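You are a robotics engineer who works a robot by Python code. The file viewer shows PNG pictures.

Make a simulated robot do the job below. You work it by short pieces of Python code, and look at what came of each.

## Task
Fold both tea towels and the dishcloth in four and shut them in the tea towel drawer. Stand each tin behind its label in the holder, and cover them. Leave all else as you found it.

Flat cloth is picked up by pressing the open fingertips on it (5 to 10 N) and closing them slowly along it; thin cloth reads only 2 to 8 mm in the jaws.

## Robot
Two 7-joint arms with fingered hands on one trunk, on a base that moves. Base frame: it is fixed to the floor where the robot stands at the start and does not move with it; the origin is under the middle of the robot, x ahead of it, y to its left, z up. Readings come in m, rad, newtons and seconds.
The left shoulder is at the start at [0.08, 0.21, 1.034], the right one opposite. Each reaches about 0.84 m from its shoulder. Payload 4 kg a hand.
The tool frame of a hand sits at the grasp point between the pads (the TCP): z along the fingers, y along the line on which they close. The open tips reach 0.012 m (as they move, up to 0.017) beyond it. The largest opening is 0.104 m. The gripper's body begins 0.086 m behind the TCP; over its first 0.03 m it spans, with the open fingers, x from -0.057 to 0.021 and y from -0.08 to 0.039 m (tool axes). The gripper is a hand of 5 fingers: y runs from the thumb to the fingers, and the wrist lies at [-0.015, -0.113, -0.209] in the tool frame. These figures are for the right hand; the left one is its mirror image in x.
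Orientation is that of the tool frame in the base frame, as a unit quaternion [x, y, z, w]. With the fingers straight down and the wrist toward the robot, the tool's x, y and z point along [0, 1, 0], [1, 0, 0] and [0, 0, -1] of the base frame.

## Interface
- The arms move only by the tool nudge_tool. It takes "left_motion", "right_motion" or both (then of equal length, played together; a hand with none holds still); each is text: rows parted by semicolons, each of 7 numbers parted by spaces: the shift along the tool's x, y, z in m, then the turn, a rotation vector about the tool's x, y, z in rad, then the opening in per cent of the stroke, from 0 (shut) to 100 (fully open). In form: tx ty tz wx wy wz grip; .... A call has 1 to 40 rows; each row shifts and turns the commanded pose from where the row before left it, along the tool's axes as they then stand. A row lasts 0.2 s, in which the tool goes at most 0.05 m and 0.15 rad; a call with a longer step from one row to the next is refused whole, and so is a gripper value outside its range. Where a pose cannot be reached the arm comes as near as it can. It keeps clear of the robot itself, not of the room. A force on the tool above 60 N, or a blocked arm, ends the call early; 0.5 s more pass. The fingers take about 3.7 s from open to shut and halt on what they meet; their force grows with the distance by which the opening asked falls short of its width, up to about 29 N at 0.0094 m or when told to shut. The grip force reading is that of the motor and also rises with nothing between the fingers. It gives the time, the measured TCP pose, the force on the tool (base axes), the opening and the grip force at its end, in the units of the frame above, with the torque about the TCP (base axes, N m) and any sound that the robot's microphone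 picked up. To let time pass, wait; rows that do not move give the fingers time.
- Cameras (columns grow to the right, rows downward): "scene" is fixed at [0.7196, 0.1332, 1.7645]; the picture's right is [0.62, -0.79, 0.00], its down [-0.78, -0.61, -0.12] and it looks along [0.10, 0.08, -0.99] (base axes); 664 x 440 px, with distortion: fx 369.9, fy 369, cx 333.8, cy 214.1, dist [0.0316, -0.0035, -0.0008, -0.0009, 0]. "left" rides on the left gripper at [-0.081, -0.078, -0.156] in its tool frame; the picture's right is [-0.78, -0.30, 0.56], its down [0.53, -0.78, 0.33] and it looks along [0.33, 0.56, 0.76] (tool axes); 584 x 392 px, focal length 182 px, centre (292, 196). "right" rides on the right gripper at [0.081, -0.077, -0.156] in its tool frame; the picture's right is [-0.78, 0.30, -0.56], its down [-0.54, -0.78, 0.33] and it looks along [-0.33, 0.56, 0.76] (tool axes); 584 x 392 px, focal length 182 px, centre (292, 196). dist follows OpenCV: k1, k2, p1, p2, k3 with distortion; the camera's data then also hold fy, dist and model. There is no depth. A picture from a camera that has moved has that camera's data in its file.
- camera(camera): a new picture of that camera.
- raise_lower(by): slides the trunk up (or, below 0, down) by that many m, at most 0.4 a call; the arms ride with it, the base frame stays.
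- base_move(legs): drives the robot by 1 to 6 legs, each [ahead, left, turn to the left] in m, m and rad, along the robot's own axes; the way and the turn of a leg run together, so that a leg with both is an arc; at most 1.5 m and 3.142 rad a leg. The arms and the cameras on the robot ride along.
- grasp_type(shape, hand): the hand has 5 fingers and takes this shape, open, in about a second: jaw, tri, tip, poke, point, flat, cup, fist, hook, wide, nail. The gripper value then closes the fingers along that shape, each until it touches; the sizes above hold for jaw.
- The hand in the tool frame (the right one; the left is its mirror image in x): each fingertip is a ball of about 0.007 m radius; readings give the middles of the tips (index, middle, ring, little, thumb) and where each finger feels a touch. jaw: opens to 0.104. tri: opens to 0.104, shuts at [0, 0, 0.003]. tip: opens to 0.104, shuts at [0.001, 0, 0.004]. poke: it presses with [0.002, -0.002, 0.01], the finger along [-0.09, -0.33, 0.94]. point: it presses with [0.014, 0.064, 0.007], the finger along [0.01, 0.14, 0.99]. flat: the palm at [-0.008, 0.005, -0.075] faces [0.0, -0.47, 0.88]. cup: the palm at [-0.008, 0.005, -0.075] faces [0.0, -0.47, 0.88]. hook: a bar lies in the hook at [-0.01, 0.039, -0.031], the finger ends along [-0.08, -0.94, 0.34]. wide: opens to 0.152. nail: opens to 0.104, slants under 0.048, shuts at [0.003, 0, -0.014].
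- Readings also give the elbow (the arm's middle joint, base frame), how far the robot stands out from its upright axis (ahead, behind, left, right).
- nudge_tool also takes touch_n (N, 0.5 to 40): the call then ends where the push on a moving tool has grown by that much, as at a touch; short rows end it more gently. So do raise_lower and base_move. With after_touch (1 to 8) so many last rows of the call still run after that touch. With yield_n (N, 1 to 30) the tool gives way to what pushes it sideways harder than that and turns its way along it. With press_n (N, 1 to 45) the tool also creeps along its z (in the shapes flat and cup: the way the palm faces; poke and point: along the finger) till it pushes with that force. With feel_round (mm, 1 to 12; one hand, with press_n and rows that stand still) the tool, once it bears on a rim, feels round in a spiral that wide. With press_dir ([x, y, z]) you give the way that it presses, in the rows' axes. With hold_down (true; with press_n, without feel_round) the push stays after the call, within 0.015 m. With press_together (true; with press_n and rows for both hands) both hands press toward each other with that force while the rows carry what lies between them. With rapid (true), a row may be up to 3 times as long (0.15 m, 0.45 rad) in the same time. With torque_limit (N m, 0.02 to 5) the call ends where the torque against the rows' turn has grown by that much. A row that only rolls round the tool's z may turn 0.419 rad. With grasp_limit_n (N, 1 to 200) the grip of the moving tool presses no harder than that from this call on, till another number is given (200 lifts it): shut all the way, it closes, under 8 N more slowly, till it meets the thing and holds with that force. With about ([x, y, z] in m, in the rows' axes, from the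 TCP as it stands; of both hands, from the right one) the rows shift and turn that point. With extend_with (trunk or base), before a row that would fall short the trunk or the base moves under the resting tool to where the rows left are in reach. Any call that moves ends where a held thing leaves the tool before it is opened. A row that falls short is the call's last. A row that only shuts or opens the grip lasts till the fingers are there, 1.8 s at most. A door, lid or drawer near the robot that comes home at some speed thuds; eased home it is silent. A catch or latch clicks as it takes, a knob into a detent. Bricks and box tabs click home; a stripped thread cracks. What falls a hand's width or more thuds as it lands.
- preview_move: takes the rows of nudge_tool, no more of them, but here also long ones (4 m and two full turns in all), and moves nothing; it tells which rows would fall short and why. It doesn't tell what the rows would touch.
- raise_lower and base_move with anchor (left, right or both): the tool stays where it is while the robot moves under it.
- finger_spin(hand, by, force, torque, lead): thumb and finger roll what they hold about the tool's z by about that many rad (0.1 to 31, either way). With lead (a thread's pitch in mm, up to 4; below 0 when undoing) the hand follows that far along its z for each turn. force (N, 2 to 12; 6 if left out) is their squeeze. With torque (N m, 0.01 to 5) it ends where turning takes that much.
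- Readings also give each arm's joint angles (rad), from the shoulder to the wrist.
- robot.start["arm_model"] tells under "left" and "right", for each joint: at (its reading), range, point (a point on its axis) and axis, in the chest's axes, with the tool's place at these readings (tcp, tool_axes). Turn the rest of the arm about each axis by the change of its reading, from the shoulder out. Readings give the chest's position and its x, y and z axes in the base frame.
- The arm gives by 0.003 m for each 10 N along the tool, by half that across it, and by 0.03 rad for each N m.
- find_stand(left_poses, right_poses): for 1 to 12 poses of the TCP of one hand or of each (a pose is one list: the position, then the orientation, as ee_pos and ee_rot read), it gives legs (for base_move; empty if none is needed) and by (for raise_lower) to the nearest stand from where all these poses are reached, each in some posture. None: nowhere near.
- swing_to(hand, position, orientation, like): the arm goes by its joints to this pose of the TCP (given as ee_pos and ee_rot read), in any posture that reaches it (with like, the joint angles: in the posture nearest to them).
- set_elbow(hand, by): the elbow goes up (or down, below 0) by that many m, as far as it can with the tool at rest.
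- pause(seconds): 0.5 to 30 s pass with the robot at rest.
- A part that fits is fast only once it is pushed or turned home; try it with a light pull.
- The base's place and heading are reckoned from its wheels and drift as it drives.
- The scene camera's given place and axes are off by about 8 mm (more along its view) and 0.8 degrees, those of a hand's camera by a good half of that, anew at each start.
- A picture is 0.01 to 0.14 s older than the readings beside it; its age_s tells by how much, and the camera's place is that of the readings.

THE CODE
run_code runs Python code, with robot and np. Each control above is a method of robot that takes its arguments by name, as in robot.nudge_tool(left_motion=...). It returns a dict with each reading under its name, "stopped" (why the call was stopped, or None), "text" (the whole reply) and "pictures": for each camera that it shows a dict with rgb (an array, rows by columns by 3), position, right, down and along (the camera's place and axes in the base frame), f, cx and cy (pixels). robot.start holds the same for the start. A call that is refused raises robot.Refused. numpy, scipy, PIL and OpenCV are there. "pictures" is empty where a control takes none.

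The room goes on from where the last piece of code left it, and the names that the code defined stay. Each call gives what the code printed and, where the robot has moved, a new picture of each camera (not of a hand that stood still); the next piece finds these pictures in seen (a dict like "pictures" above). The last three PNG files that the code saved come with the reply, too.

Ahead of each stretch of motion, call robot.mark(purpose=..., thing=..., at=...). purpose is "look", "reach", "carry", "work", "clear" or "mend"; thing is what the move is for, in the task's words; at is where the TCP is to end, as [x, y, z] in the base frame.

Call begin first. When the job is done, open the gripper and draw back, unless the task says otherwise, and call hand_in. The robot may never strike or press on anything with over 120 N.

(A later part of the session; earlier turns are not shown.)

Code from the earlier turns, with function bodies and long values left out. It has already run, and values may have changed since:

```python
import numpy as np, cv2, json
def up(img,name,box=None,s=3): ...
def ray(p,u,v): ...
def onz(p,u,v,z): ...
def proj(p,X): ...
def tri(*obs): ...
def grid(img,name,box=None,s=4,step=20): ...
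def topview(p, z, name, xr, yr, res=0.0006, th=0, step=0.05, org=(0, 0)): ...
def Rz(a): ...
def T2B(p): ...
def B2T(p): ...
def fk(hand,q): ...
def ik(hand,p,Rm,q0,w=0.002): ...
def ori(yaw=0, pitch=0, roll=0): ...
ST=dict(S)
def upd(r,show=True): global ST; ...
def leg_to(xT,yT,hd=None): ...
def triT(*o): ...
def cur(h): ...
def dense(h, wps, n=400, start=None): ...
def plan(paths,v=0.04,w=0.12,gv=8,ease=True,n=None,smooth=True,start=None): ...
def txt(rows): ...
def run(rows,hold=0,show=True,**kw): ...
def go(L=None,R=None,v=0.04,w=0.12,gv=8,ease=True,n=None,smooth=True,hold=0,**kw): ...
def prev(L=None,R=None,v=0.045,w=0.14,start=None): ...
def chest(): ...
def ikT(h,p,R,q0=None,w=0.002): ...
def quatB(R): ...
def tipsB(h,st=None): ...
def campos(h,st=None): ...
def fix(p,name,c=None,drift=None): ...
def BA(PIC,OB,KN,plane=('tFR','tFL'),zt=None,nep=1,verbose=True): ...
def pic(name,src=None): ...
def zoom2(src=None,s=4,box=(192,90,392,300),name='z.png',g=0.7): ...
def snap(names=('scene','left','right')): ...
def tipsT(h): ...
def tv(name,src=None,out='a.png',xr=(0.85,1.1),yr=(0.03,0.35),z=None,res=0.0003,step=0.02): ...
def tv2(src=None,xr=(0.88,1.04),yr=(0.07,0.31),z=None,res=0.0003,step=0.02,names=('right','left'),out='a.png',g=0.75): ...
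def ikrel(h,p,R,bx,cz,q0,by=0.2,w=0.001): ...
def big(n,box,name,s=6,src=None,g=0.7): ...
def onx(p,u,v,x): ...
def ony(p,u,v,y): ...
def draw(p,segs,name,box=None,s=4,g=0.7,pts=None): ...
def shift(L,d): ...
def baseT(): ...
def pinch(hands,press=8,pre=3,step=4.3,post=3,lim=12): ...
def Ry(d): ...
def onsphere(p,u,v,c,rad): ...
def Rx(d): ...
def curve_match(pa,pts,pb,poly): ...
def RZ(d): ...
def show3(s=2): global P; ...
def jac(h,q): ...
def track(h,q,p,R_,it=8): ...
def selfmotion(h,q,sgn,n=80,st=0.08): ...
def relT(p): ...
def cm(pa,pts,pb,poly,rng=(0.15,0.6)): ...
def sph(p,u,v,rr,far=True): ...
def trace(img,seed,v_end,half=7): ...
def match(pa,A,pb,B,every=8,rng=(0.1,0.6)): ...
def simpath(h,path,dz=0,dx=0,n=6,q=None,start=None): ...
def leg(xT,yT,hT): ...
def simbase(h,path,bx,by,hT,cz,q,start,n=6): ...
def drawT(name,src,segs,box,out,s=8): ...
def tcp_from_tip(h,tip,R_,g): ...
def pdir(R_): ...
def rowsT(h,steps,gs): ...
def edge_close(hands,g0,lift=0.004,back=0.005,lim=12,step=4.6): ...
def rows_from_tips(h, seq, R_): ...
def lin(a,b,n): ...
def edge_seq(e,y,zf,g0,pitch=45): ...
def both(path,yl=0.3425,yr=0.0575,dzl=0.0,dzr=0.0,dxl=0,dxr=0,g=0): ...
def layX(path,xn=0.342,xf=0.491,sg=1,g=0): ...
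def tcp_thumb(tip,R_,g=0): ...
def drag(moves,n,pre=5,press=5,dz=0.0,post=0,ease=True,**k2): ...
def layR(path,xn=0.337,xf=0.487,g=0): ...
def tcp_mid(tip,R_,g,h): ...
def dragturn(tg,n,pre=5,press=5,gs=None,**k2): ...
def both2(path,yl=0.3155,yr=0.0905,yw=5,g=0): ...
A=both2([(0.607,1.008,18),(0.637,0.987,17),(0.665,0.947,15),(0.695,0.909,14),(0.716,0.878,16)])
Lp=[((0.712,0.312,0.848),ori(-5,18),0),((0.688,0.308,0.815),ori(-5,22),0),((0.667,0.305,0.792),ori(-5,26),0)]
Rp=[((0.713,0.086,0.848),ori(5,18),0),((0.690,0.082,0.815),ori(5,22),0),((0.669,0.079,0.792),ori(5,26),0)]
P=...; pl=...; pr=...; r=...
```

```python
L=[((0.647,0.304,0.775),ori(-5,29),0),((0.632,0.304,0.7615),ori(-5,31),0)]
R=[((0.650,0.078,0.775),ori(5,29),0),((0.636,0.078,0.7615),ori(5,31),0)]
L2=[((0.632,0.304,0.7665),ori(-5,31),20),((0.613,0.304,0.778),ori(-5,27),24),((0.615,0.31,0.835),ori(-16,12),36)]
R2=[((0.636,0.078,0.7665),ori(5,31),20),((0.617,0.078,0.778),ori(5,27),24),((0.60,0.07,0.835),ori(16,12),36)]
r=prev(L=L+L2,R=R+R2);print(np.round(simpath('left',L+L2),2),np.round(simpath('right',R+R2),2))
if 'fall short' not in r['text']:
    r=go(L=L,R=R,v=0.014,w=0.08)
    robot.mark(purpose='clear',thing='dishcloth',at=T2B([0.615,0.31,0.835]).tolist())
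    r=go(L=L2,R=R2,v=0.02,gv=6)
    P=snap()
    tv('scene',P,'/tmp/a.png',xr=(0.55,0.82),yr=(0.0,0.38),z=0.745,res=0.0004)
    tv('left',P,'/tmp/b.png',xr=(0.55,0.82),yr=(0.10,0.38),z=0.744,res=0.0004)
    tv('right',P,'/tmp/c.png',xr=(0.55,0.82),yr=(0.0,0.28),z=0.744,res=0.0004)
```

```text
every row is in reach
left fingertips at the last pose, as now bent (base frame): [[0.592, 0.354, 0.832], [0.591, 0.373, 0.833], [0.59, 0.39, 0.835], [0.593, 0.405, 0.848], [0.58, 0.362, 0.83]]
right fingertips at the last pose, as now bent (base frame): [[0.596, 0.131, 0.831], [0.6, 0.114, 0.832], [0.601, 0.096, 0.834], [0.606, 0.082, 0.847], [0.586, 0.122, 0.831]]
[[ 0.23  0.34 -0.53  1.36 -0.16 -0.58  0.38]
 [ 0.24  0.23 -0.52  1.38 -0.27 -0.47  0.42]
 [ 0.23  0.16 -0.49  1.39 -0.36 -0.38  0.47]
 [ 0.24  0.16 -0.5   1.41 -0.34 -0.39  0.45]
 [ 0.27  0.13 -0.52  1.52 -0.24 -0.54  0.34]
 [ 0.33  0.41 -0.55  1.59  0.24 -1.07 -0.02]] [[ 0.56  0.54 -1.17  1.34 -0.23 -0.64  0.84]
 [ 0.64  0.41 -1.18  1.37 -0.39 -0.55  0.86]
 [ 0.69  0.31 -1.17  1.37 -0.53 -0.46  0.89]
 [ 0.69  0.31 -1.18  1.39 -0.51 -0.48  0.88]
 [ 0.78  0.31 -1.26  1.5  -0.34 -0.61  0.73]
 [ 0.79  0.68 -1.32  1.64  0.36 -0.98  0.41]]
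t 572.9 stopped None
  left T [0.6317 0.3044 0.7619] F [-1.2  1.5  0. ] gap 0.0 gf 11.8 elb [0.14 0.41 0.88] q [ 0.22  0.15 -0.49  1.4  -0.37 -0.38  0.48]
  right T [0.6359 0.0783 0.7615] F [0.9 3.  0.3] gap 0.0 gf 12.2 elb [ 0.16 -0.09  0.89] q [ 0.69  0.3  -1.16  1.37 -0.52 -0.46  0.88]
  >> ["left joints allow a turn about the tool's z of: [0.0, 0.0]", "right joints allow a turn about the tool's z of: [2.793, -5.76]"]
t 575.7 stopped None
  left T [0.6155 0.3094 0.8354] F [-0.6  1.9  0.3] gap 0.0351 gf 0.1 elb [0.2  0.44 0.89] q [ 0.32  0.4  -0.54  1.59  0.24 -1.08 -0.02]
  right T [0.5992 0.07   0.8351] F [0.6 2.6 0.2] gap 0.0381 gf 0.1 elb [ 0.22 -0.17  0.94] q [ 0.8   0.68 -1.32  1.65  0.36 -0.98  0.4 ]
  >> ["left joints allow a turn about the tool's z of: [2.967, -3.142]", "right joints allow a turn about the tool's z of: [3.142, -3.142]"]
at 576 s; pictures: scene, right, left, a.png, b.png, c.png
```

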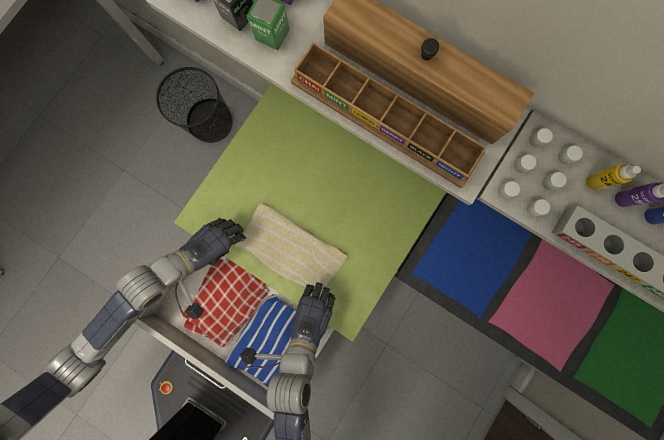

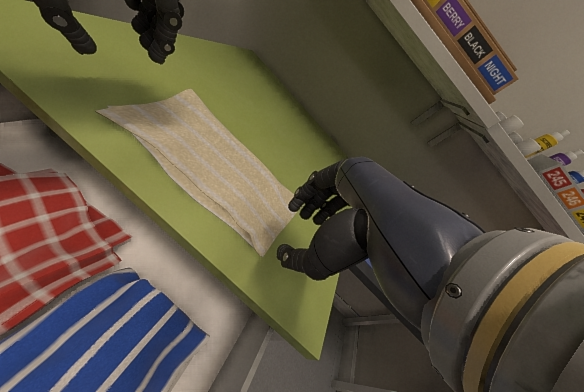

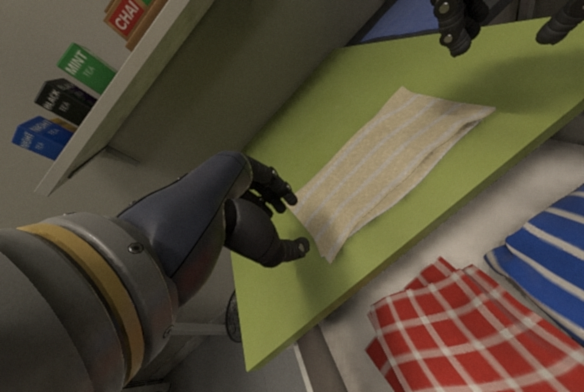

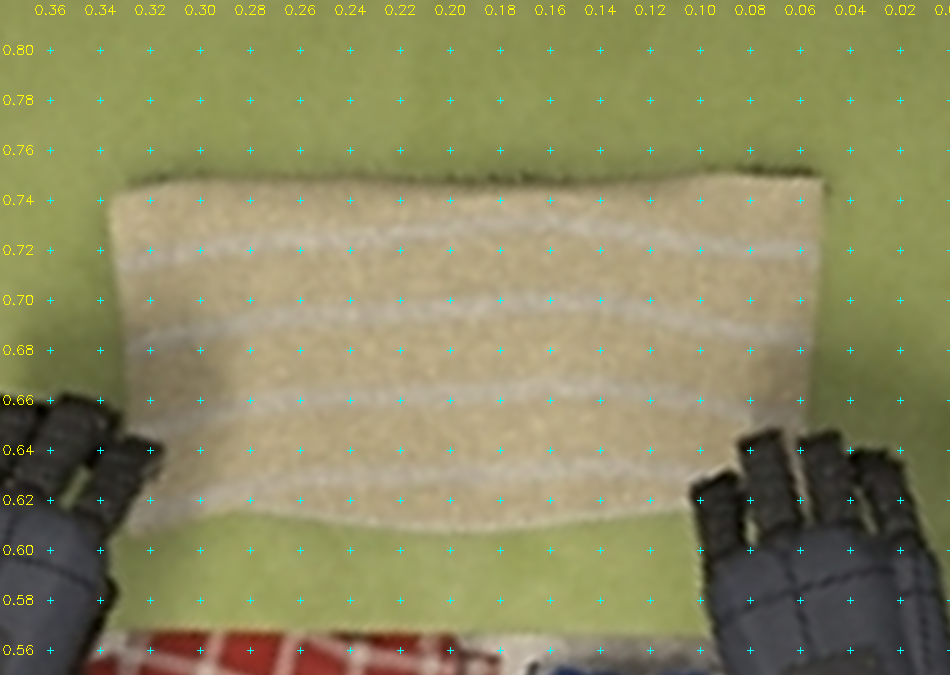

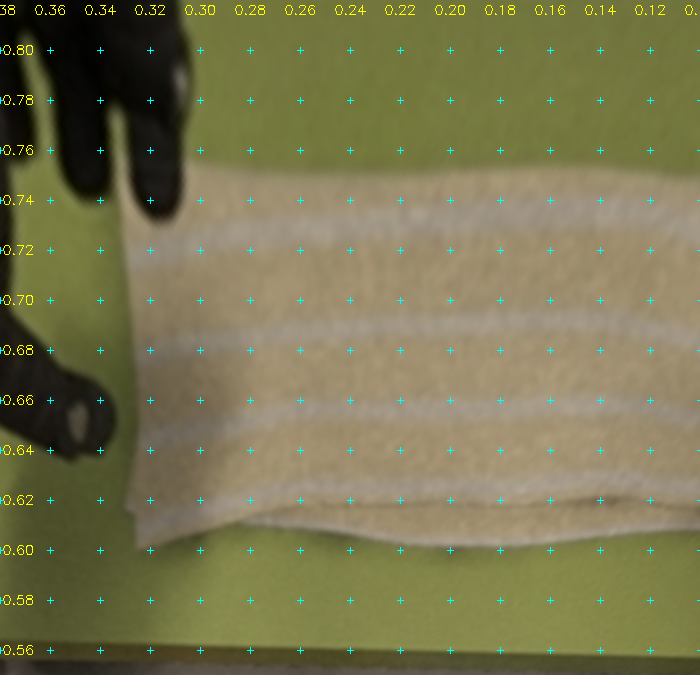

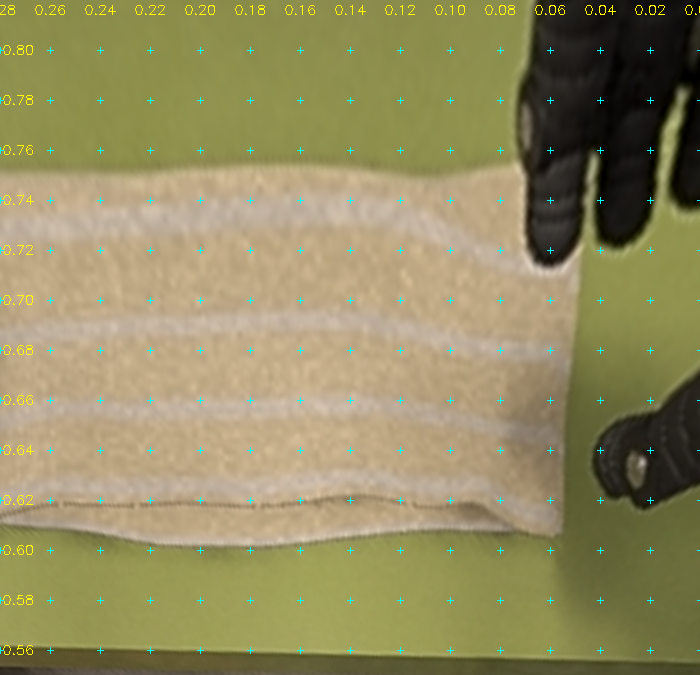

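```python
robot.mark(purpose='reach',thing='dishcloth: middle line',at=T2B([0.718,0.191,0.754]).tolist())
r=upd(robot.base_move(legs=[leg(0.105,0.19,0)])); print(baseT())
RF=ori(-90,1,-5);RN=ori(90,1,-12)
xn,xf,yc=0.632,0.718,0.191
Lp=[((0.72,0.275,0.85),ori(-48,-4,-2),48),((xf,yc+0.002,0.805),RF,58),((xf,yc,0.758),RF,58)]
Rp=[((0.63,0.09,0.85),ori(50,-4,-6),48),((xn-0.004,yc-0.002,0.805),RN,58),((xn,yc,0.758),RN,58)]
r=prev(L=Lp,R=Rp);print(np.round(simpath('left',Lp),2),np.round(simpath('right',Rp),2))
print(np.round(RF,2),np.round(RN,2))
```

```text
t 577.4 stopped None
  left T [0.69   0.309  0.8355] F [0.2 0.6 1.2] gap 0.0354 gf 0.1 elb [0.28 0.44 0.89] q [ 0.32  0.4  -0.54  1.59  0.23 -1.08 -0.02]
  right T [0.6742 0.0689 0.8355] F [-0.5  2.7  2.3] gap 0.0381 gf 0.0 elb [ 0.3  -0.17  0.94] q [ 0.8   0.67 -1.32  1.65  0.36 -0.98  0.4 ]
(array([0.1035, 0.1879]), np.float64(-0.25273785984823754))
left hand would fall short: row 11 (row 11: joint 4 at its end (1 is at the shoulder); short by 0.023 m and 0.0 rad; the last pose is in reach with the trunk moved by -0.05 m; with extend_with the robot looks for a place from which the rows are in reach)
left fingertips at the last pose, as now bent (base frame): [[0.695, 0.228, 0.755], [0.712, 0.229, 0.753], [0.729, 0.23, 0.756], [0.745, 0.229, 0.767], [0.696, 0.28, 0.754]]
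right fingertips at the last pose, as now bent (base frame): [[0.606, 0.272, 0.753], [0.622, 0.273, 0.757], [0.638, 0.275, 0.764], [0.65, 0.278, 0.779], [0.616, 0.221, 0.754]]
[[ 0.32  0.4  -0.53  1.59  0.24 -1.07 -0.03]
 [ 0.22  0.88 -0.57  1.07  0.76 -1.35 -0.53]
 [-0.1   1.21 -0.51  0.19  1.17 -1.36 -1.48]
 [-0.18  1.25 -0.48 -0.07  1.2  -1.26 -1.65]] [[ 0.79  0.68 -1.32  1.64  0.36 -0.98  0.41]
 [ 0.7   0.99 -1.38  1.59  0.94 -1.16 -0.12]
 [ 0.46  0.97 -1.39  1.29  1.35 -0.98 -0.99]
 [ 0.42  0.91 -1.4   1.17  1.36 -0.9  -1.1 ]]
[[ 1.    0.   -0.09]
 [ 0.   -1.   -0.02]
 [-0.09  0.02 -1.  ]] [[-0.98 -0.    0.21]
 [ 0.    1.    0.02]
 [-0.21  0.02 -0.98]]
at 577 s; pictures: scene, right, left
```

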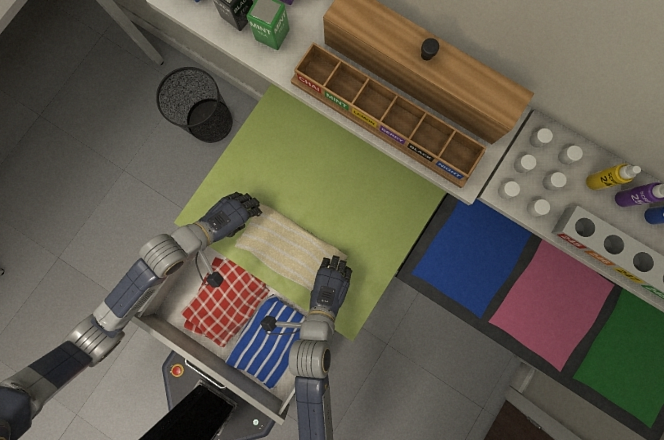

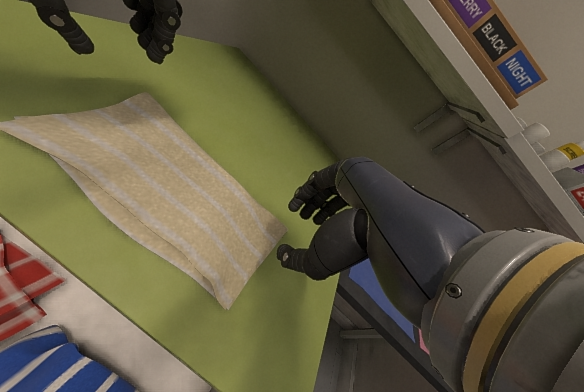

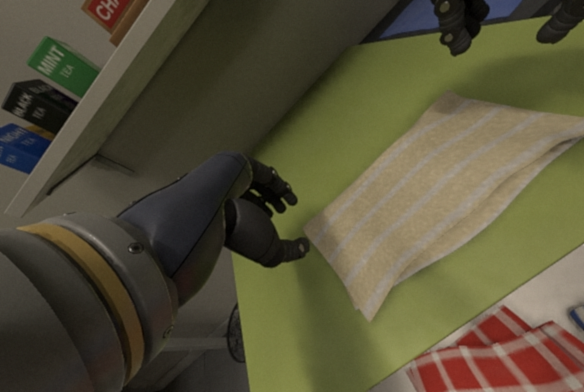

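```python
P=snap()
pl,pr=pic('left',P),pic('right',P)
print('L corners',B2T(onz(pl,371,320,0.744)),B2T(onz(pl,305,232,0.746)),'R',B2T(onz(pr,228,310,0.744)),B2T(onz(pr,287,232,0.746)))
tv('right',P,'/tmp/c.png',xr=(0.55,0.80),yr=(0.02,0.36),z=0.744,res=0.0004)
RF=ori(-90,1,-3)
Lp=[((0.715,0.27,0.855),ori(-48,-4,-2),48),((xf,yc+0.001,0.825),RF,58),((xf,yc,0.818),RF,58)]
Rp=[((0.63,0.09,0.855),ori(50,-4,-6),48),((xn-0.003,yc-0.001,0.825),RN,58),((xn,yc,0.818),RN,58)]
r=prev(L=Lp,R=Rp);print(np.round(simpath('left',Lp),2),np.round(simpath('right',Rp),2))
```

```text
L corners [0.6017 0.3215 0.744 ] [0.7406 0.3293 0.746 ] R [0.6076 0.0536 0.744 ] [0.7439 0.0418 0.746 ]
every row is in reach
left fingertips at the last pose, as now bent (base frame): [[0.695, 0.228, 0.815], [0.712, 0.229, 0.814], [0.729, 0.23, 0.817], [0.744, 0.229, 0.828], [0.696, 0.28, 0.814]]
right fingertips at the last pose, as now bent (base frame): [[0.606, 0.272, 0.813], [0.622, 0.272, 0.817], [0.638, 0.275, 0.824], [0.65, 0.278, 0.839], [0.616, 0.221, 0.815]]
[[ 0.32  0.4  -0.53  1.59  0.24 -1.07 -0.03]
 [ 0.21  0.87 -0.57  1.1   0.75 -1.37 -0.5 ]
 [-0.05  1.15 -0.53  0.39  1.15 -1.4  -1.39]
 [-0.06  1.15 -0.53  0.36  1.15 -1.38 -1.41]] [[ 0.79  0.68 -1.32  1.64  0.36 -0.98  0.41]
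 [ 0.7   1.   -1.37  1.59  0.95 -1.17 -0.12]
 [ 0.46  1.   -1.37  1.32  1.35 -1.02 -0.95]
 [ 0.45  1.   -1.37  1.3   1.35 -1.   -0.97]]
at 577 s; pictures: scene, c.png
```

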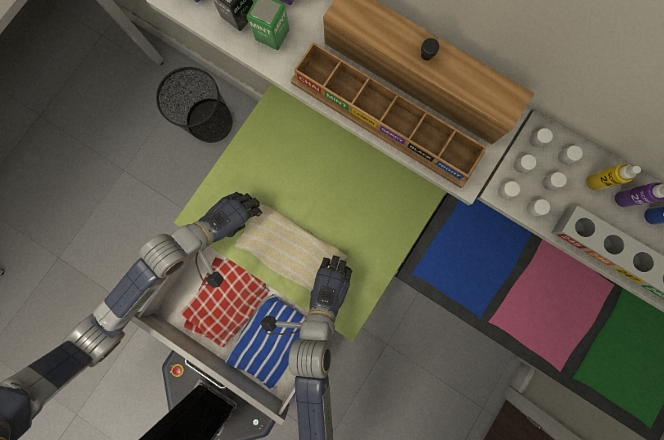

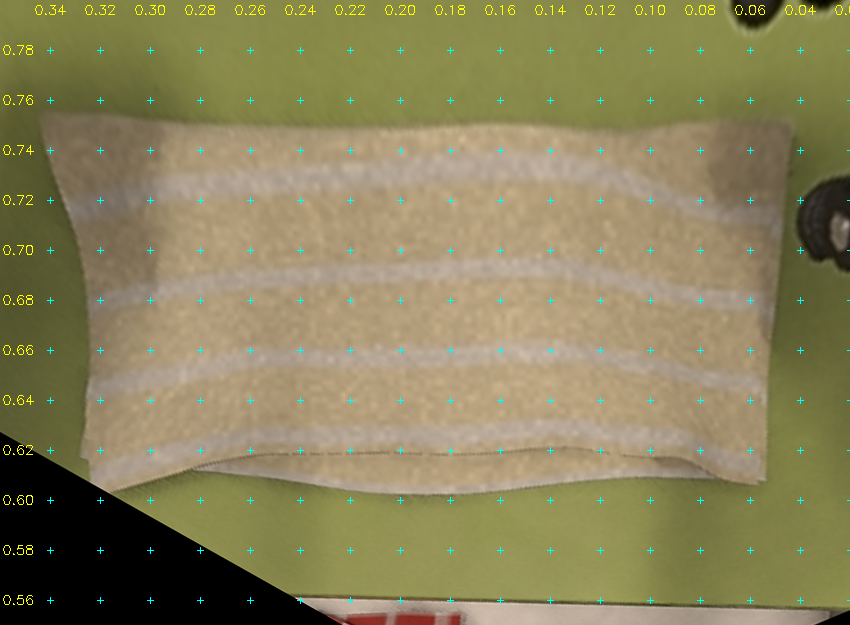

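```python
xn,xf,yc=0.634,0.718,0.188
Lp=[((0.715,0.27,0.855),ori(-48,-4,-2),48),((xf,yc+0.001,0.825),RF,58),((xf,yc,0.818),RF,58)]
Rp=[((0.63,0.09,0.855),ori(50,-4,-6),48),((xn-0.003,yc-0.001,0.825),RN,58),((xn,yc,0.818),RN,58)]
r=prev(L=Lp,R=Rp)
if 'fall short' not in r['text']:
    r=go(L=Lp,R=Rp,v=0.03)
    r=upd(robot.raise_lower(by=-0.059))
    print(tipsT('left'),tipsT('right'))
```

```text
every row is in reach
left fingertips at the last pose, as now bent (base frame): [[0.695, 0.225, 0.815], [0.712, 0.226, 0.814], [0.729, 0.227, 0.817], [0.745, 0.226, 0.828], [0.696, 0.277, 0.814]]
right fingertips at the last pose, as now bent (base frame): [[0.608, 0.269, 0.813], [0.624, 0.27, 0.817], [0.64, 0.272, 0.824], [0.652, 0.275, 0.839], [0.618, 0.218, 0.815]]
t 580.6 stopped None
  left T [0.7188 0.1877 0.8179] F [-1.2 -0.7  1.1] gap 0.0609 gf 0.0 elb [0.45 0.39 1.03] q [-0.07  1.14 -0.49  0.38  1.1  -1.39 -1.39]
  right T [0.6345 0.1877 0.8178] F [-0.3  1.8  1.1] gap 0.0576 gf 0.1 elb [ 0.4  -0.15  1.  ] q [ 0.45  0.98 -1.34  1.3   1.34 -1.03 -0.99]
  >> ["left joints allow a turn about the tool's z of: [0.0, -1.745]", "right joints allow a turn about the tool's z of: [2.618, -1.92]"]
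t 581.9 stopped None
  left T [0.7193 0.1882 0.7598] F [-1.4  0.7  0.9] gap 0.0609 gf 0.1 elb [0.45 0.39 0.98] q [-0.07  1.15 -0.51  0.38  1.12 -1.38 -1.39]
  right T [0.634  0.1878 0.7594] F [-0.1  2.1  0.4] gap 0.0576 gf 0.1 elb [ 0.4  -0.15  0.95] q [ 0.46  0.99 -1.35  1.3   1.35 -1.02 -0.99]
[[0.7136 0.1508 0.7568]
 [0.7303 0.1507 0.7561]
 [0.747  0.1509 0.7589]
 [0.7639 0.1495 0.7702]
 [0.7184 0.226  0.7566]] [[0.628  0.2254 0.7549]
 [0.6451 0.2251 0.7588]
 [0.661  0.2258 0.7659]
 [0.6731 0.2281 0.7804]
 [0.6356 0.1505 0.7559]]
at 582 s; pictures: scene, right, left
```

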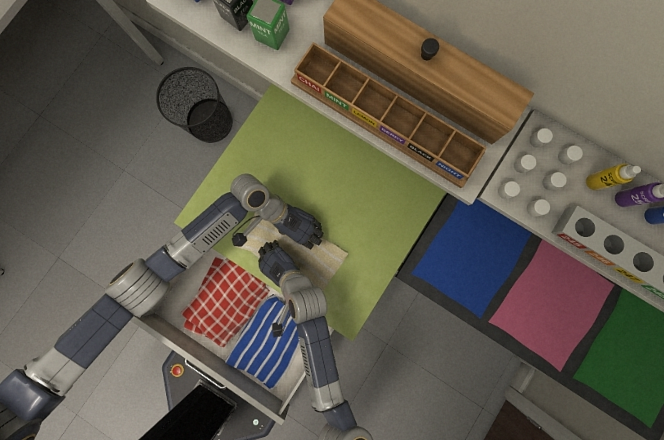

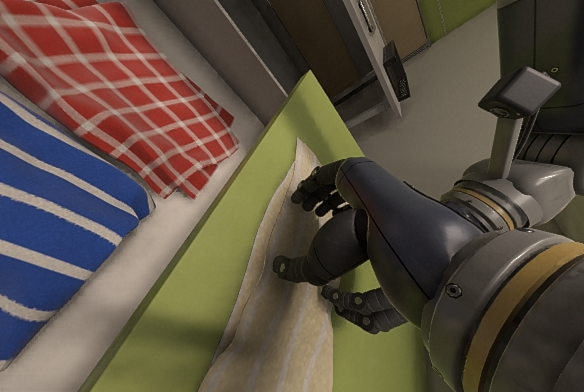

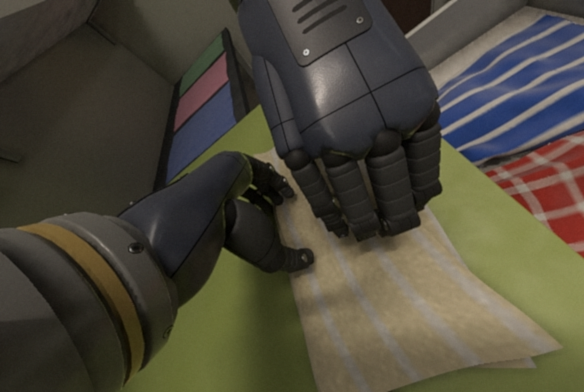

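```python
robot.mark(purpose='work',thing='dishcloth: pinch the middle line',at=T2B([0.718,0.188,0.753]).tolist())
r=upd(robot.nudge_tool(left_motion="; ".join(["0 0 0.002 0 0 0 58"]*2+["0 0 0 0 0 0 58"]*4),right_motion="; ".join(["0 0 0.002 0 0 0 58"]*2+["0 0 0 0 0 0 58"]*4),press_n=9,hold_down=True))
print(tipsT('left'),tipsT('right'))
if min(r['left_wrist_force'][2],r['right_wrist_force'][2])>6:
    r=pinch(['left','right'],press=9,pre=1,step=3.6,post=3,lim=12)
    P=snap()
    big('left',(200,100,584,392),'/tmp/b.png',s=3,src=P)
    big('right',(170,110,420,392),'/tmp/c.png',s=3,src=P)
```

```text
t 583.6 stopped None
  left T [0.7188 0.1875 0.7528] F [-2.1  0.1  9.5] gap 0.0609 gf 0.1 elb [0.45 0.39 0.98] q [-0.08  1.15 -0.51  0.35  1.12 -1.36 -1.41]
  right T [0.6354 0.1883 0.7536] F [-1.1  2.2  7.5] gap 0.0604 gf 0.1 elb [ 0.4  -0.15  0.94] q [ 0.44  0.98 -1.34  1.28  1.35 -1.02 -1.  ]
[[0.713  0.15   0.7498]
 [0.7297 0.15   0.7491]
 [0.7465 0.1502 0.752 ]
 [0.7633 0.1488 0.7634]
 [0.718  0.2266 0.7489]] [[0.6298 0.2254 0.7489]
 [0.6466 0.2256 0.7529]
 [0.6626 0.2263 0.76  ]
 [0.6746 0.2287 0.7745]
 [0.6377 0.1504 0.7502]]
t 590.0 stopped None
  left T [0.7182 0.1878 0.7518] F [-2.   0.8  8.6] gap 0.0195 gf 11.5 elb [0.45 0.39 0.98] q [-0.08  1.14 -0.5   0.35  1.13 -1.36 -1.42]
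  right T [0.6367 0.1887 0.7531] F [-0.8  1.5  8.9] gap 0.0124 gf 12.2 elb [ 0.4  -0.14  0.94] q [ 0.44  0.97 -1.34  1.27  1.35 -1.01 -1.02]
  >> ["left joints allow a turn about the tool's z of: [0.0, -1.745]", "right joints allow a turn about the tool's z of: [2.793, -1.92]"]
    left [-0.0064, 0.0114, 0.0016] [0.0103, 0.0171, 0.0035] [-0.0002, -0.007, 0.0006] None
    right [0.0069, 0.0123, 0.0028] [-0.0108, 0.0117, 0.0033] [0.0006, -0.0049, -0.0003] None
at 590 s; pictures: scene, right, left, b.png, c.png
```

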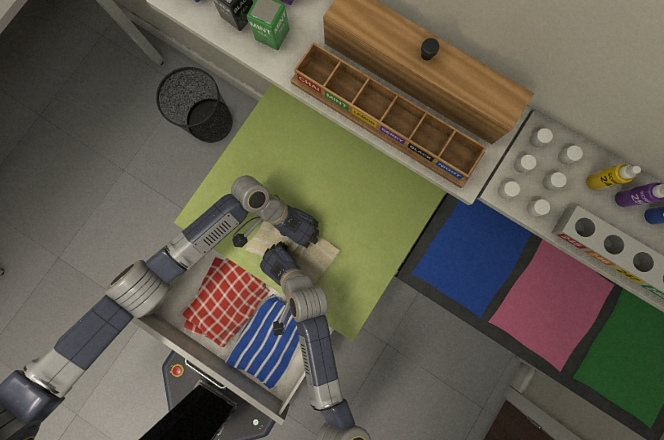

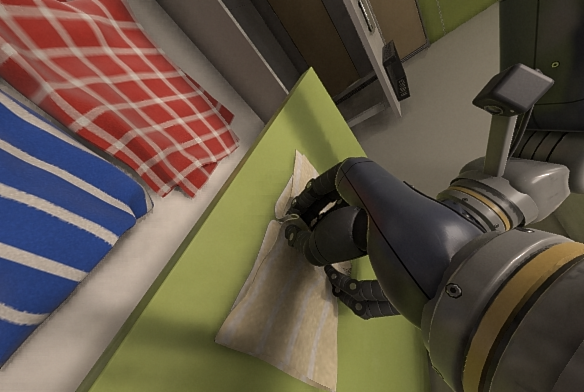

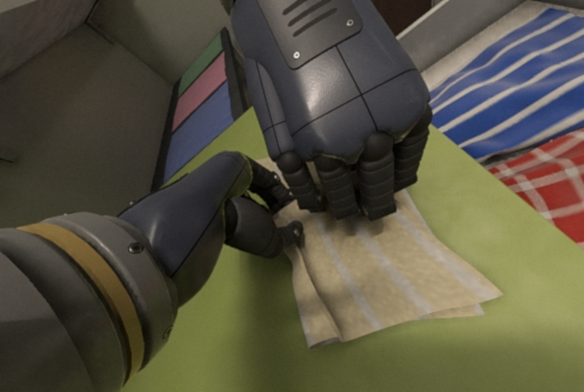

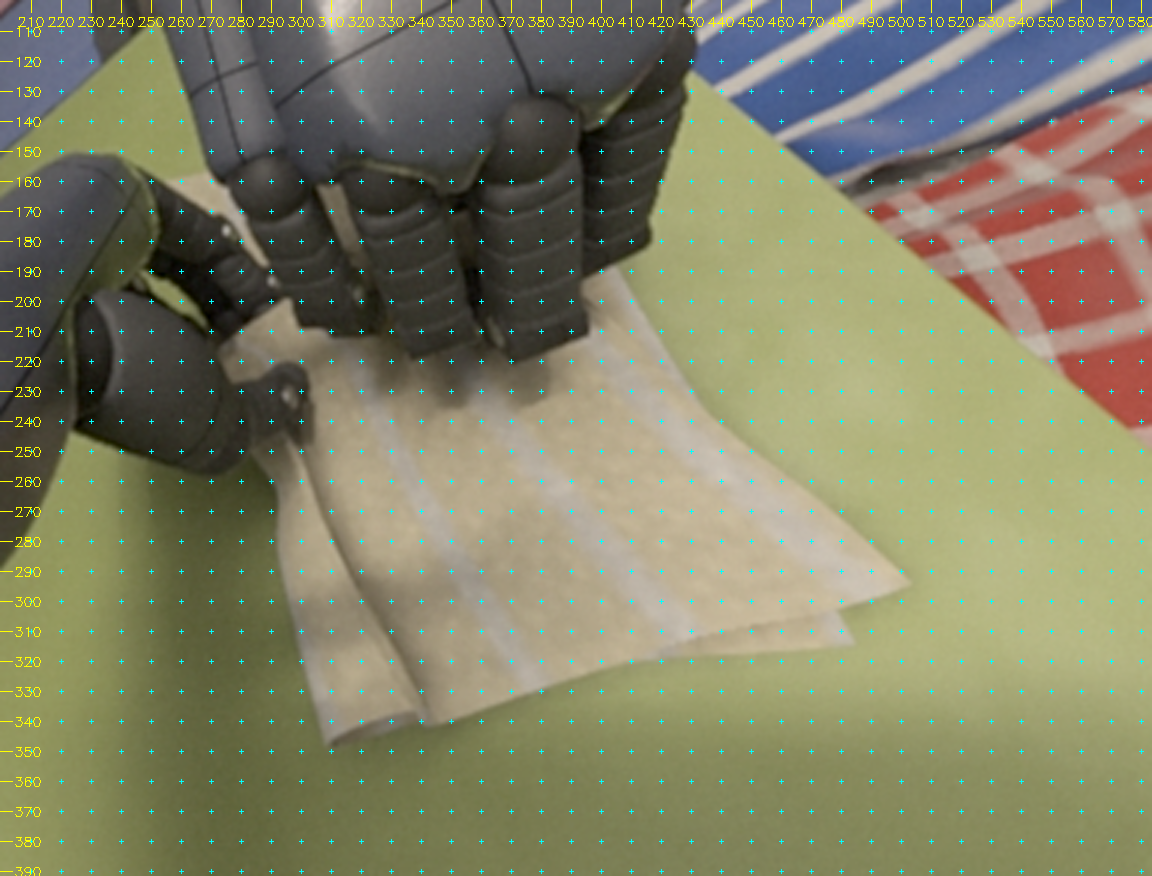

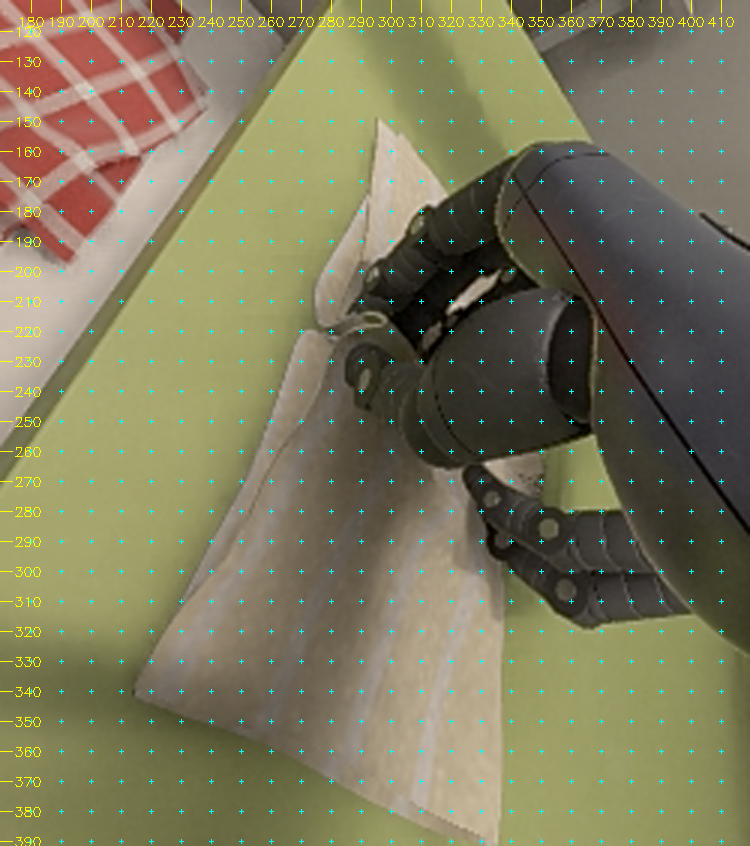

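```python
robot.mark(purpose='carry',thing='dishcloth: second fold',at=T2B([0.70,0.188,0.90]).tolist())
r=go(L=[((0.718,0.188,0.80),RF,0),((0.715,0.188,0.85),RF,0)],R=[((0.635,0.188,0.80),RN,0),((0.631,0.188,0.85),RN,0)],v=0.011,hold=1)
P=snap()
big('left',(200,100,584,392),'/tmp/b.png',s=3,src=P)
big('right',(170,110,420,392),'/tmp/c.png',s=3,src=P)
```

```text
t 592.9 stopped None
  left T [0.7155 0.1882 0.8459] F [-1.8  1.4  0.1] gap 0.0145 gf 12.2 elb [0.46 0.4  0.99] q [-0.03  1.21 -0.49  0.58  1.1  -1.56 -1.22]
  right T [0.6312 0.1883 0.8457] F [ 1.1  2.  -0.2] gap 0.012 gf 12.1 elb [ 0.42 -0.16  0.98] q [ 0.45  1.13 -1.26  1.42  1.4  -1.17 -0.84]
  >> ["left joints allow a turn about the tool's z of: [0.175, -1.745]", "right joints allow a turn about the tool's z of: [2.443, -1.92]"]
at 593 s; pictures: scene, right, left, b.png, c.png
```

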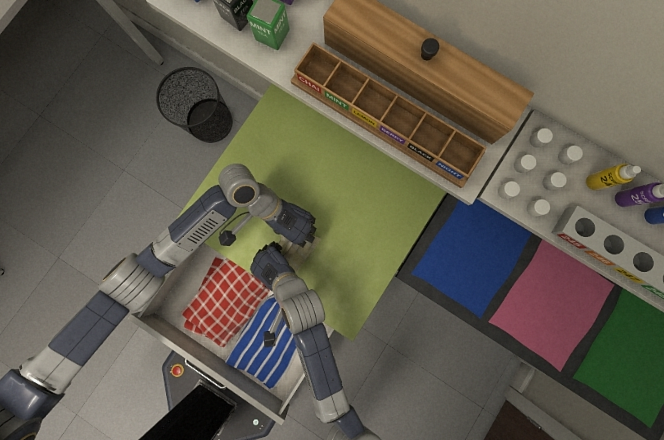

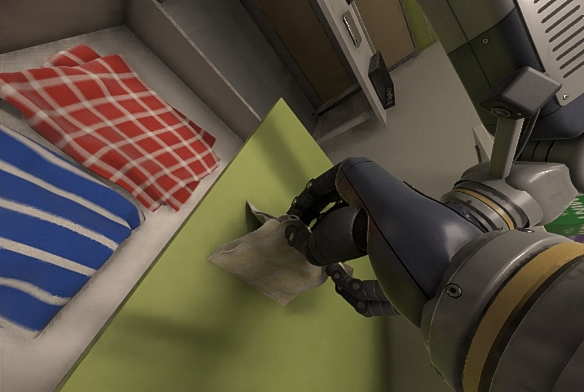

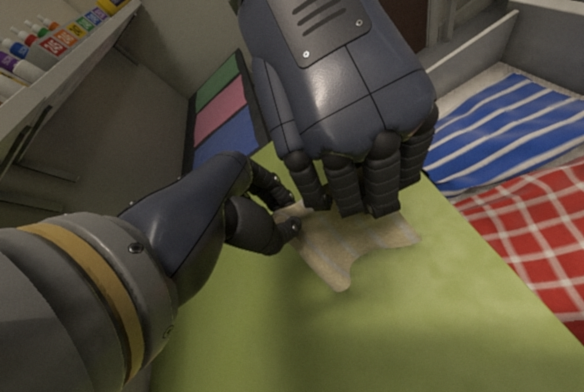

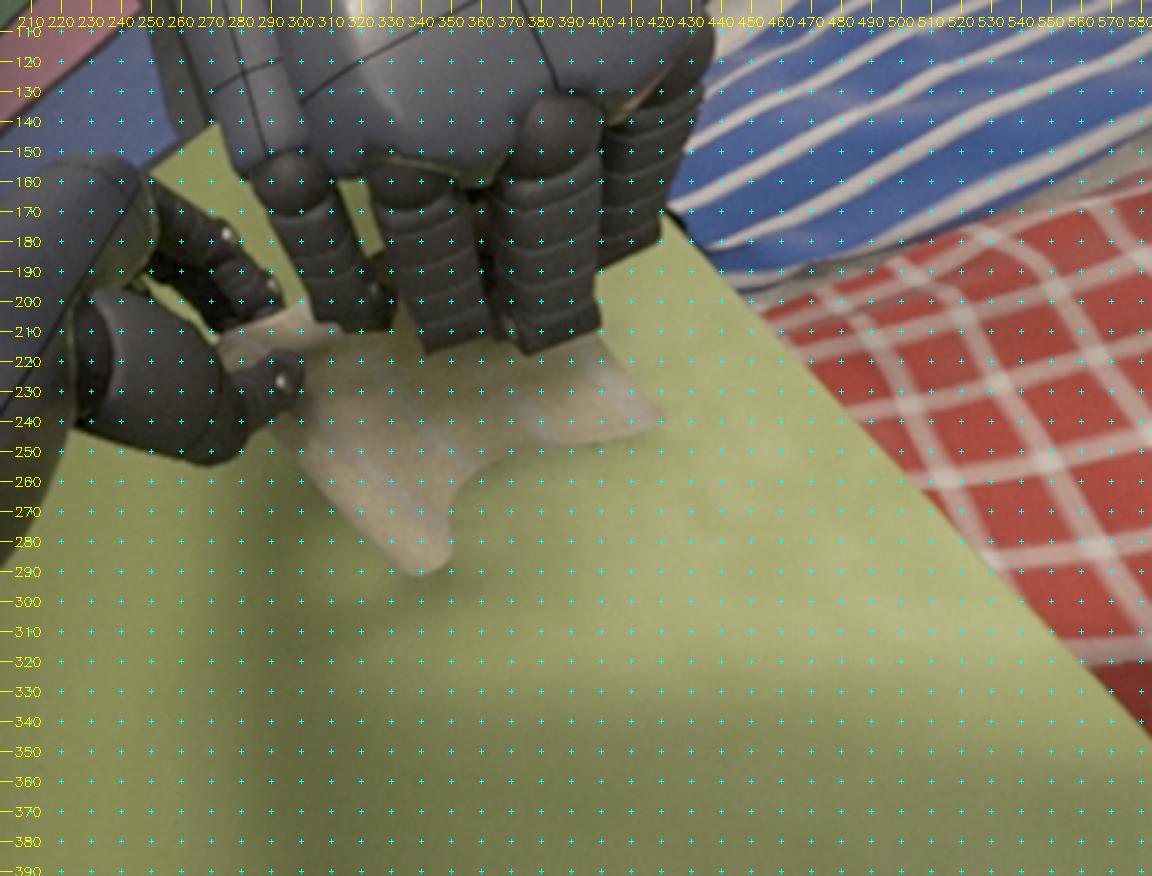

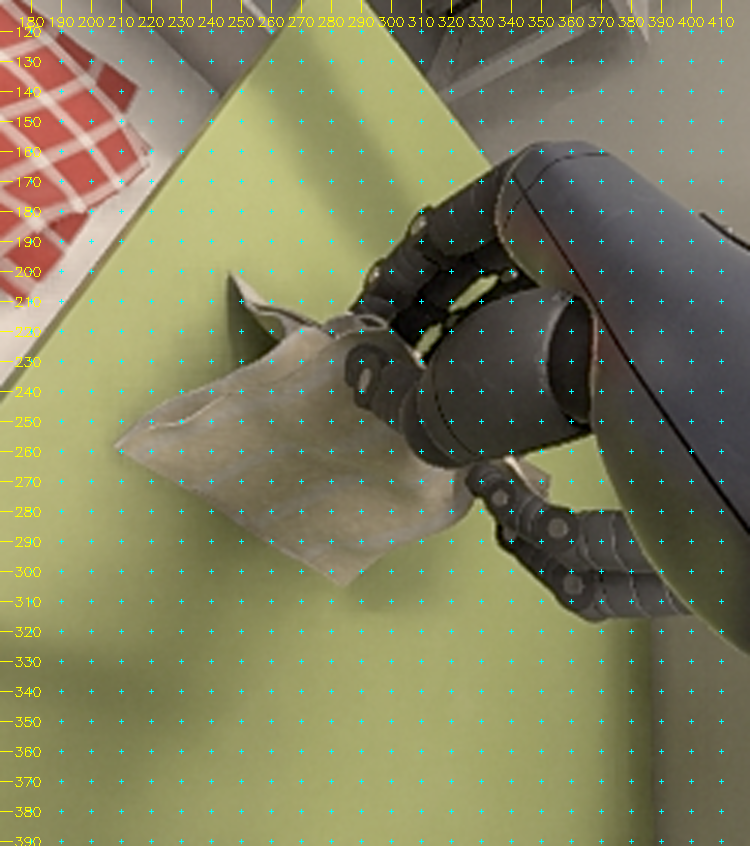

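```python
def layD(path,xn=0.372,xf=0.456,g=0):
    return dict(L=[((xf,y,z),Rx(-p)@RF,g) for y,z,p in path],R=[((xn,y,z),Rx(-p)@RN,g) for y,z,p in path])
print(np.round(Rx(-28)@ori(-90,0),2),np.round(ori(-90,28),2))
A=layD([(0.11,0.875,5),(0.06,0.82,20),(0.055,0.765,33),(0.10,0.69,35),(0.145,0.65,32)])
b=(0.0,0.12,-8)
for h,k in (('left','L'),('right','R')):
    print(simbase(h,A[k],b[0]-0.01,b[1],b[2],1.115,ST[h+'_joint angles'],(np.array(A[k][0][0]),A[k][0][1])))
```

```text
[[ 1.    0.    0.  ]
 [ 0.   -0.88 -0.47]
 [-0.    0.47 -0.88]] [[ 1.    0.    0.  ]
 [ 0.   -0.88 -0.47]
 [ 0.    0.47 -0.88]]
[[ 0.29  0.72 -0.47  1.58  1.08 -1.8  -0.79]
 [ 0.29  0.72 -0.47  1.58  1.08 -1.8  -0.79]
 [ 0.25  0.52 -0.43  1.48  1.17 -1.53 -1.04]
 [ 0.27  0.39 -0.37  1.28  1.36 -1.42 -1.39]
 [ 0.35  0.37 -0.33  1.03  1.41 -1.48 -1.7 ]
 [ 0.43  0.39 -0.33  0.89  1.35 -1.53 -1.82]]
[[ 0.41  1.16 -1.35  1.86  1.27 -1.28 -0.44]
 [ 0.41  1.16 -1.35  1.86  1.27 -1.28 -0.44]
 [ 0.42  1.18 -1.51  1.83  1.16 -1.36 -0.44]
 [ 0.26  1.17 -1.65  1.69  1.03 -1.41 -0.36]
 [ 0.06  1.06 -1.71  1.45  0.92 -1.29 -0.32]
 [-0.09  0.99 -1.69  1.27  0.89 -1.17 -0.32]]
at 593 s; pictures: none, as the robot has not moved
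```

```python
robot.mark(purpose='carry',thing='dishcloth into the drawer',at=T2B([0.456,0.055,0.765]).tolist())
r=go(L=[((0.705,0.188,0.872),RF,0),((0.68,0.188,0.878),RF,0)],R=[((0.621,0.188,0.872),RN,0),((0.596,0.188,0.878),RN,0)],v=0.018)
r=upd(robot.base_move(legs=[leg(0.0,0.12,-8)])); print(baseT())
A=layD([(0.05,0.868,6),(0.05,0.82,20),(0.052,0.768,33)])
A['L'][0]=((0.50,0.046,0.872),Rx(-5)@ori(-94,1,-3),0);A['R'][0]=((0.416,0.052,0.872),Rx(-5)@ori(86,1,-12),0)
r=prev(**A)
if 'fall short' not in r['text']:
    r=go(**A,v=0.022,w=0.09)
    P=snap()
    big('left',(200,100,584,392),'/tmp/b.png',s=3,src=P)
    big('right',(170,110,420,392),'/tmp/c.png',s=3,src=P)
```

```text
t 594.6 stopped None
  left T [0.6794 0.1879 0.8785] F [-1.5 -0.1  1.9] gap 0.0145 gf 12.0 elb [0.45 0.41 0.97] q [ 0.02  1.12 -0.48  0.88  1.09 -1.66 -1.04]
  right T [0.5959 0.1874 0.8776] F [2.6 2.5 0.3] gap 0.0106 gf 12.1 elb [ 0.41 -0.17  0.99] q [ 0.51  1.16 -1.26  1.59  1.38 -1.22 -0.7 ]
  >> ["left joints allow a turn about the tool's z of: [0.524, -1.745]", "right joints allow a turn about the tool's z of: [3.142, -2.094]"]
t 596.7 stopped None
  left T [0.569  0.0404 0.878 ] F [-1.6  1.6  0.3] gap 0.0145 gf 12.6 elb [0.37 0.3  0.97] q [ 0.02  1.12 -0.48  0.88  1.09 -1.66 -1.04]
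  right T [0.4861 0.051  0.8775] F [0.4 1.5 0.4] gap 0.0103 gf 12.1 elb [ 0.26 -0.28  0.99] q [ 0.51  1.16 -1.26  1.59  1.38 -1.22 -0.7 ]
(array([-0.001 ,  0.1242]), np.float64(-8.102259653140516))
every row is in reach
left fingertips at the last pose, as now bent (base frame): [[0.444, 0.079, 0.772], [0.461, 0.08, 0.772], [0.478, 0.085, 0.772], [0.493, 0.091, 0.783], [0.447, 0.094, 0.766]]
right fingertips at the last pose, as now bent (base frame): [[0.36, 0.092, 0.758], [0.376, 0.096, 0.761], [0.391, 0.098, 0.767], [0.403, 0.108, 0.78], [0.366, 0.081, 0.77]]
t 600.5 stopped None
  left T [0.4557 0.0509 0.7687] F [-0.8  0.2 -0.7] gap 0.0072 gf 11.4 elb [0.19 0.33 0.83] q [ 0.24  0.35 -0.34  1.35  1.33 -1.43 -1.36]
  right T [0.3716 0.0524 0.7688] F [0.1 0.4 1.7] gap 0.0076 gf 11.9 elb [ 0.29 -0.23  1.  ] q [ 0.28  1.16 -1.65  1.76  1.01 -1.44 -0.32]
  >> ["left joints allow a turn about the tool's z of: [2.094, -1.745]", "right joints allow a turn about the tool's z of: [1.571, -1.92]"]
at 601 s; pictures: scene, right, left, b.png, c.png
```

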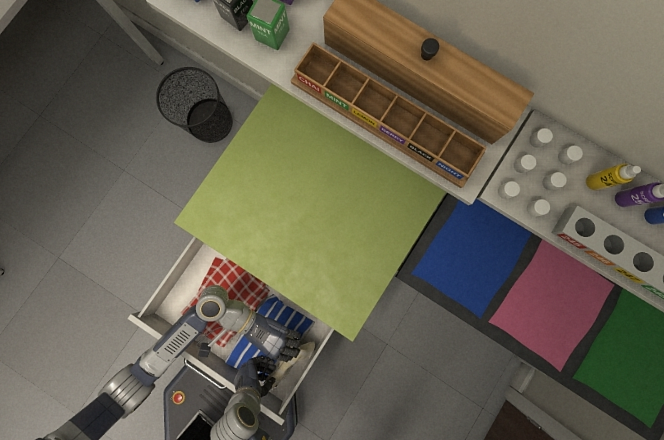

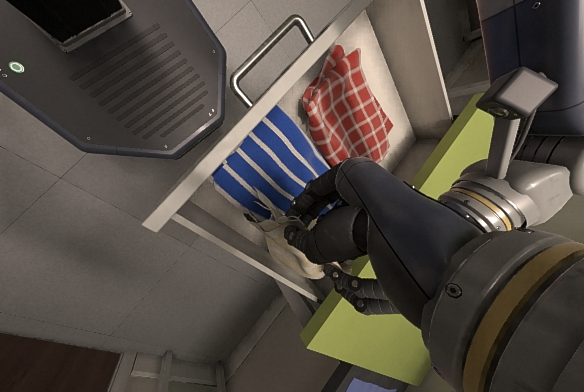

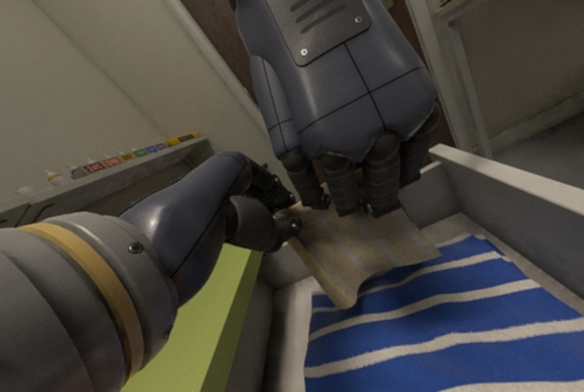

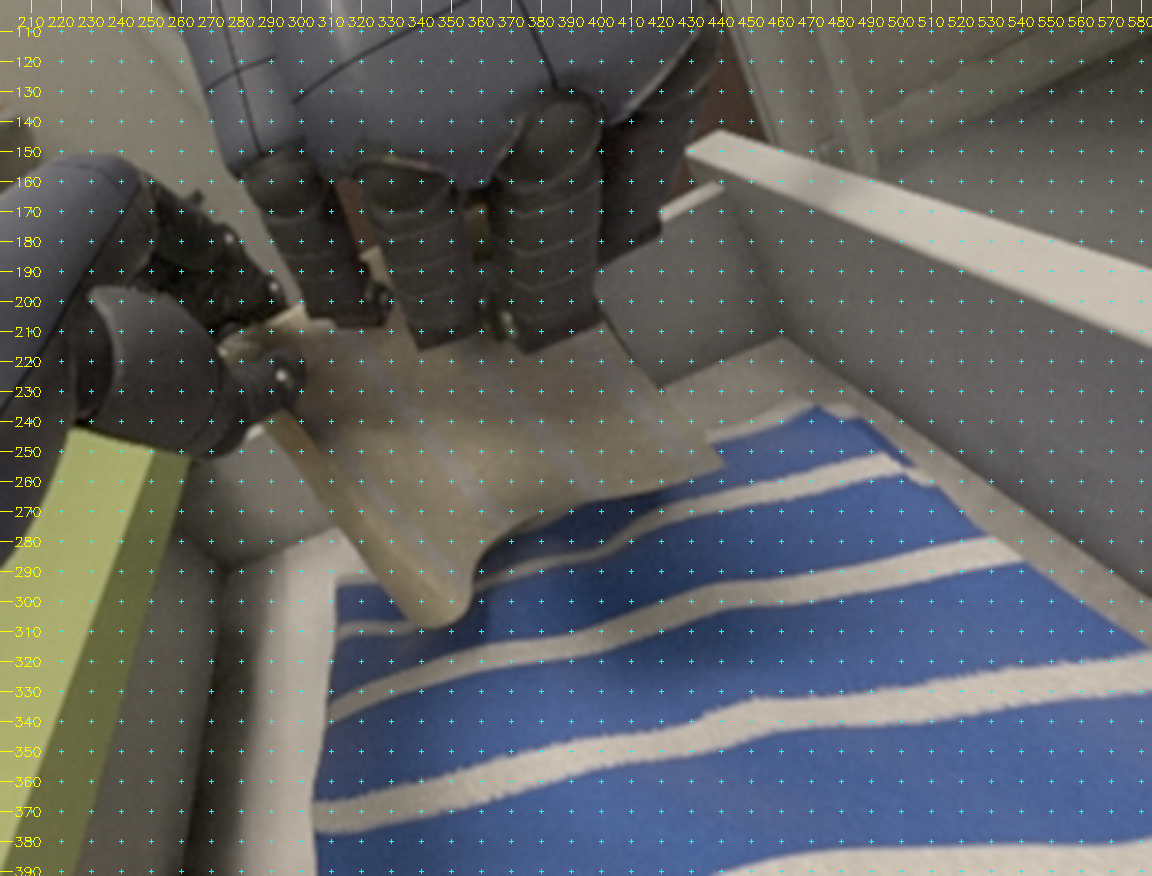

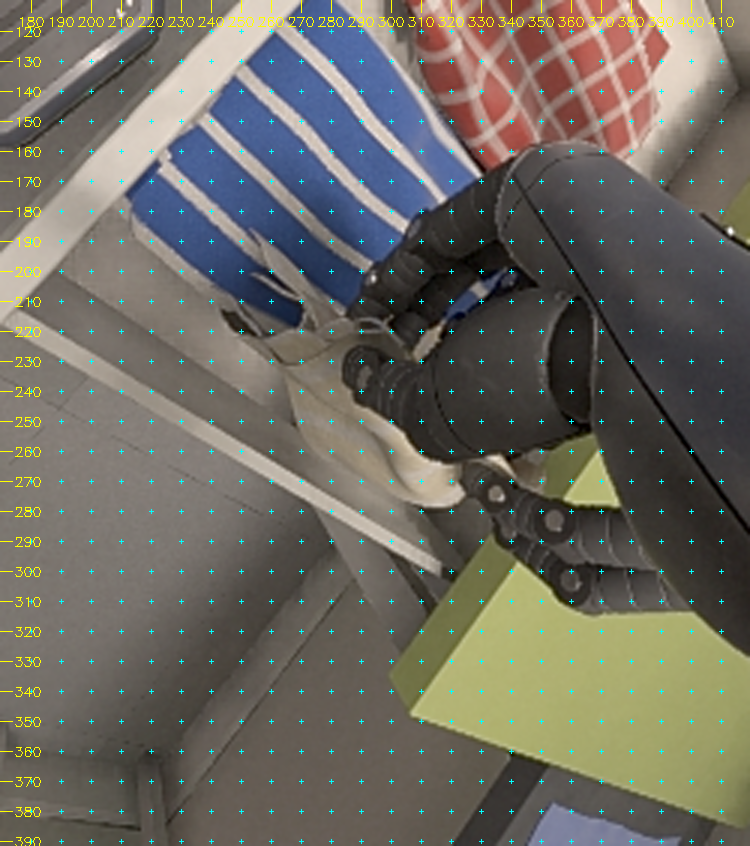

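```python
pl,pr=pic('left',P),pic('right',P)
print('lead near',triT((pl,441,254.5),(pr,253,186)))
print('blue stripe1 near end',triT((pl,497,252),(pr,223,164)),'stripe2',triT((pl,535,282),(pr,237,149)))
print('far lead',[np.round(B2T(onz(pl,345,309,z)),3) for z in (0.65,0.66,0.67,0.68)])
print('trail',[np.round(B2T(onz(pr,243,212,z)),3) for z in (0.65,0.66,0.67)],[np.round(B2T(onz(pr,253,200,z)),3) for z in (0.65,0.66,0.67)])
print('blue edge',[np.round(B2T(onz(pl,*uv,0.618)),3) for uv in [(472,235),(313,293)]], 'wall',B2T(onz(pr,250,260,0.703)))
```

```text
lead near (array([0.3467, 0.0638, 0.6536]), [0.0003, 0.0003])
blue stripe1 near end (array([0.2984, 0.0612, 0.6221]), [0.001, 0.001]) stripe2 (array([0.2989, 0.094 , 0.619 ]), [0.0001, 0.0001])
far lead [array([0.465, 0.08 , 0.65 ]), array([0.461, 0.086, 0.66 ]), array([0.457, 0.093, 0.67 ]), array([0.453, 0.099, 0.68 ])]
trail [array([0.362, 0.023, 0.65 ]), array([0.358, 0.024, 0.66 ]), array([0.355, 0.026, 0.67 ])] [array([0.362, 0.047, 0.65 ]), array([0.358, 0.047, 0.66 ]), array([0.355, 0.048, 0.67 ])]
blue edge [array([0.3  , 0.029, 0.618]), array([0.525, 0.018, 0.618])] wall [ 0.3939 -0.0176  0.703 ]
at 601 s; pictures: none, as the robot has not moved
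```

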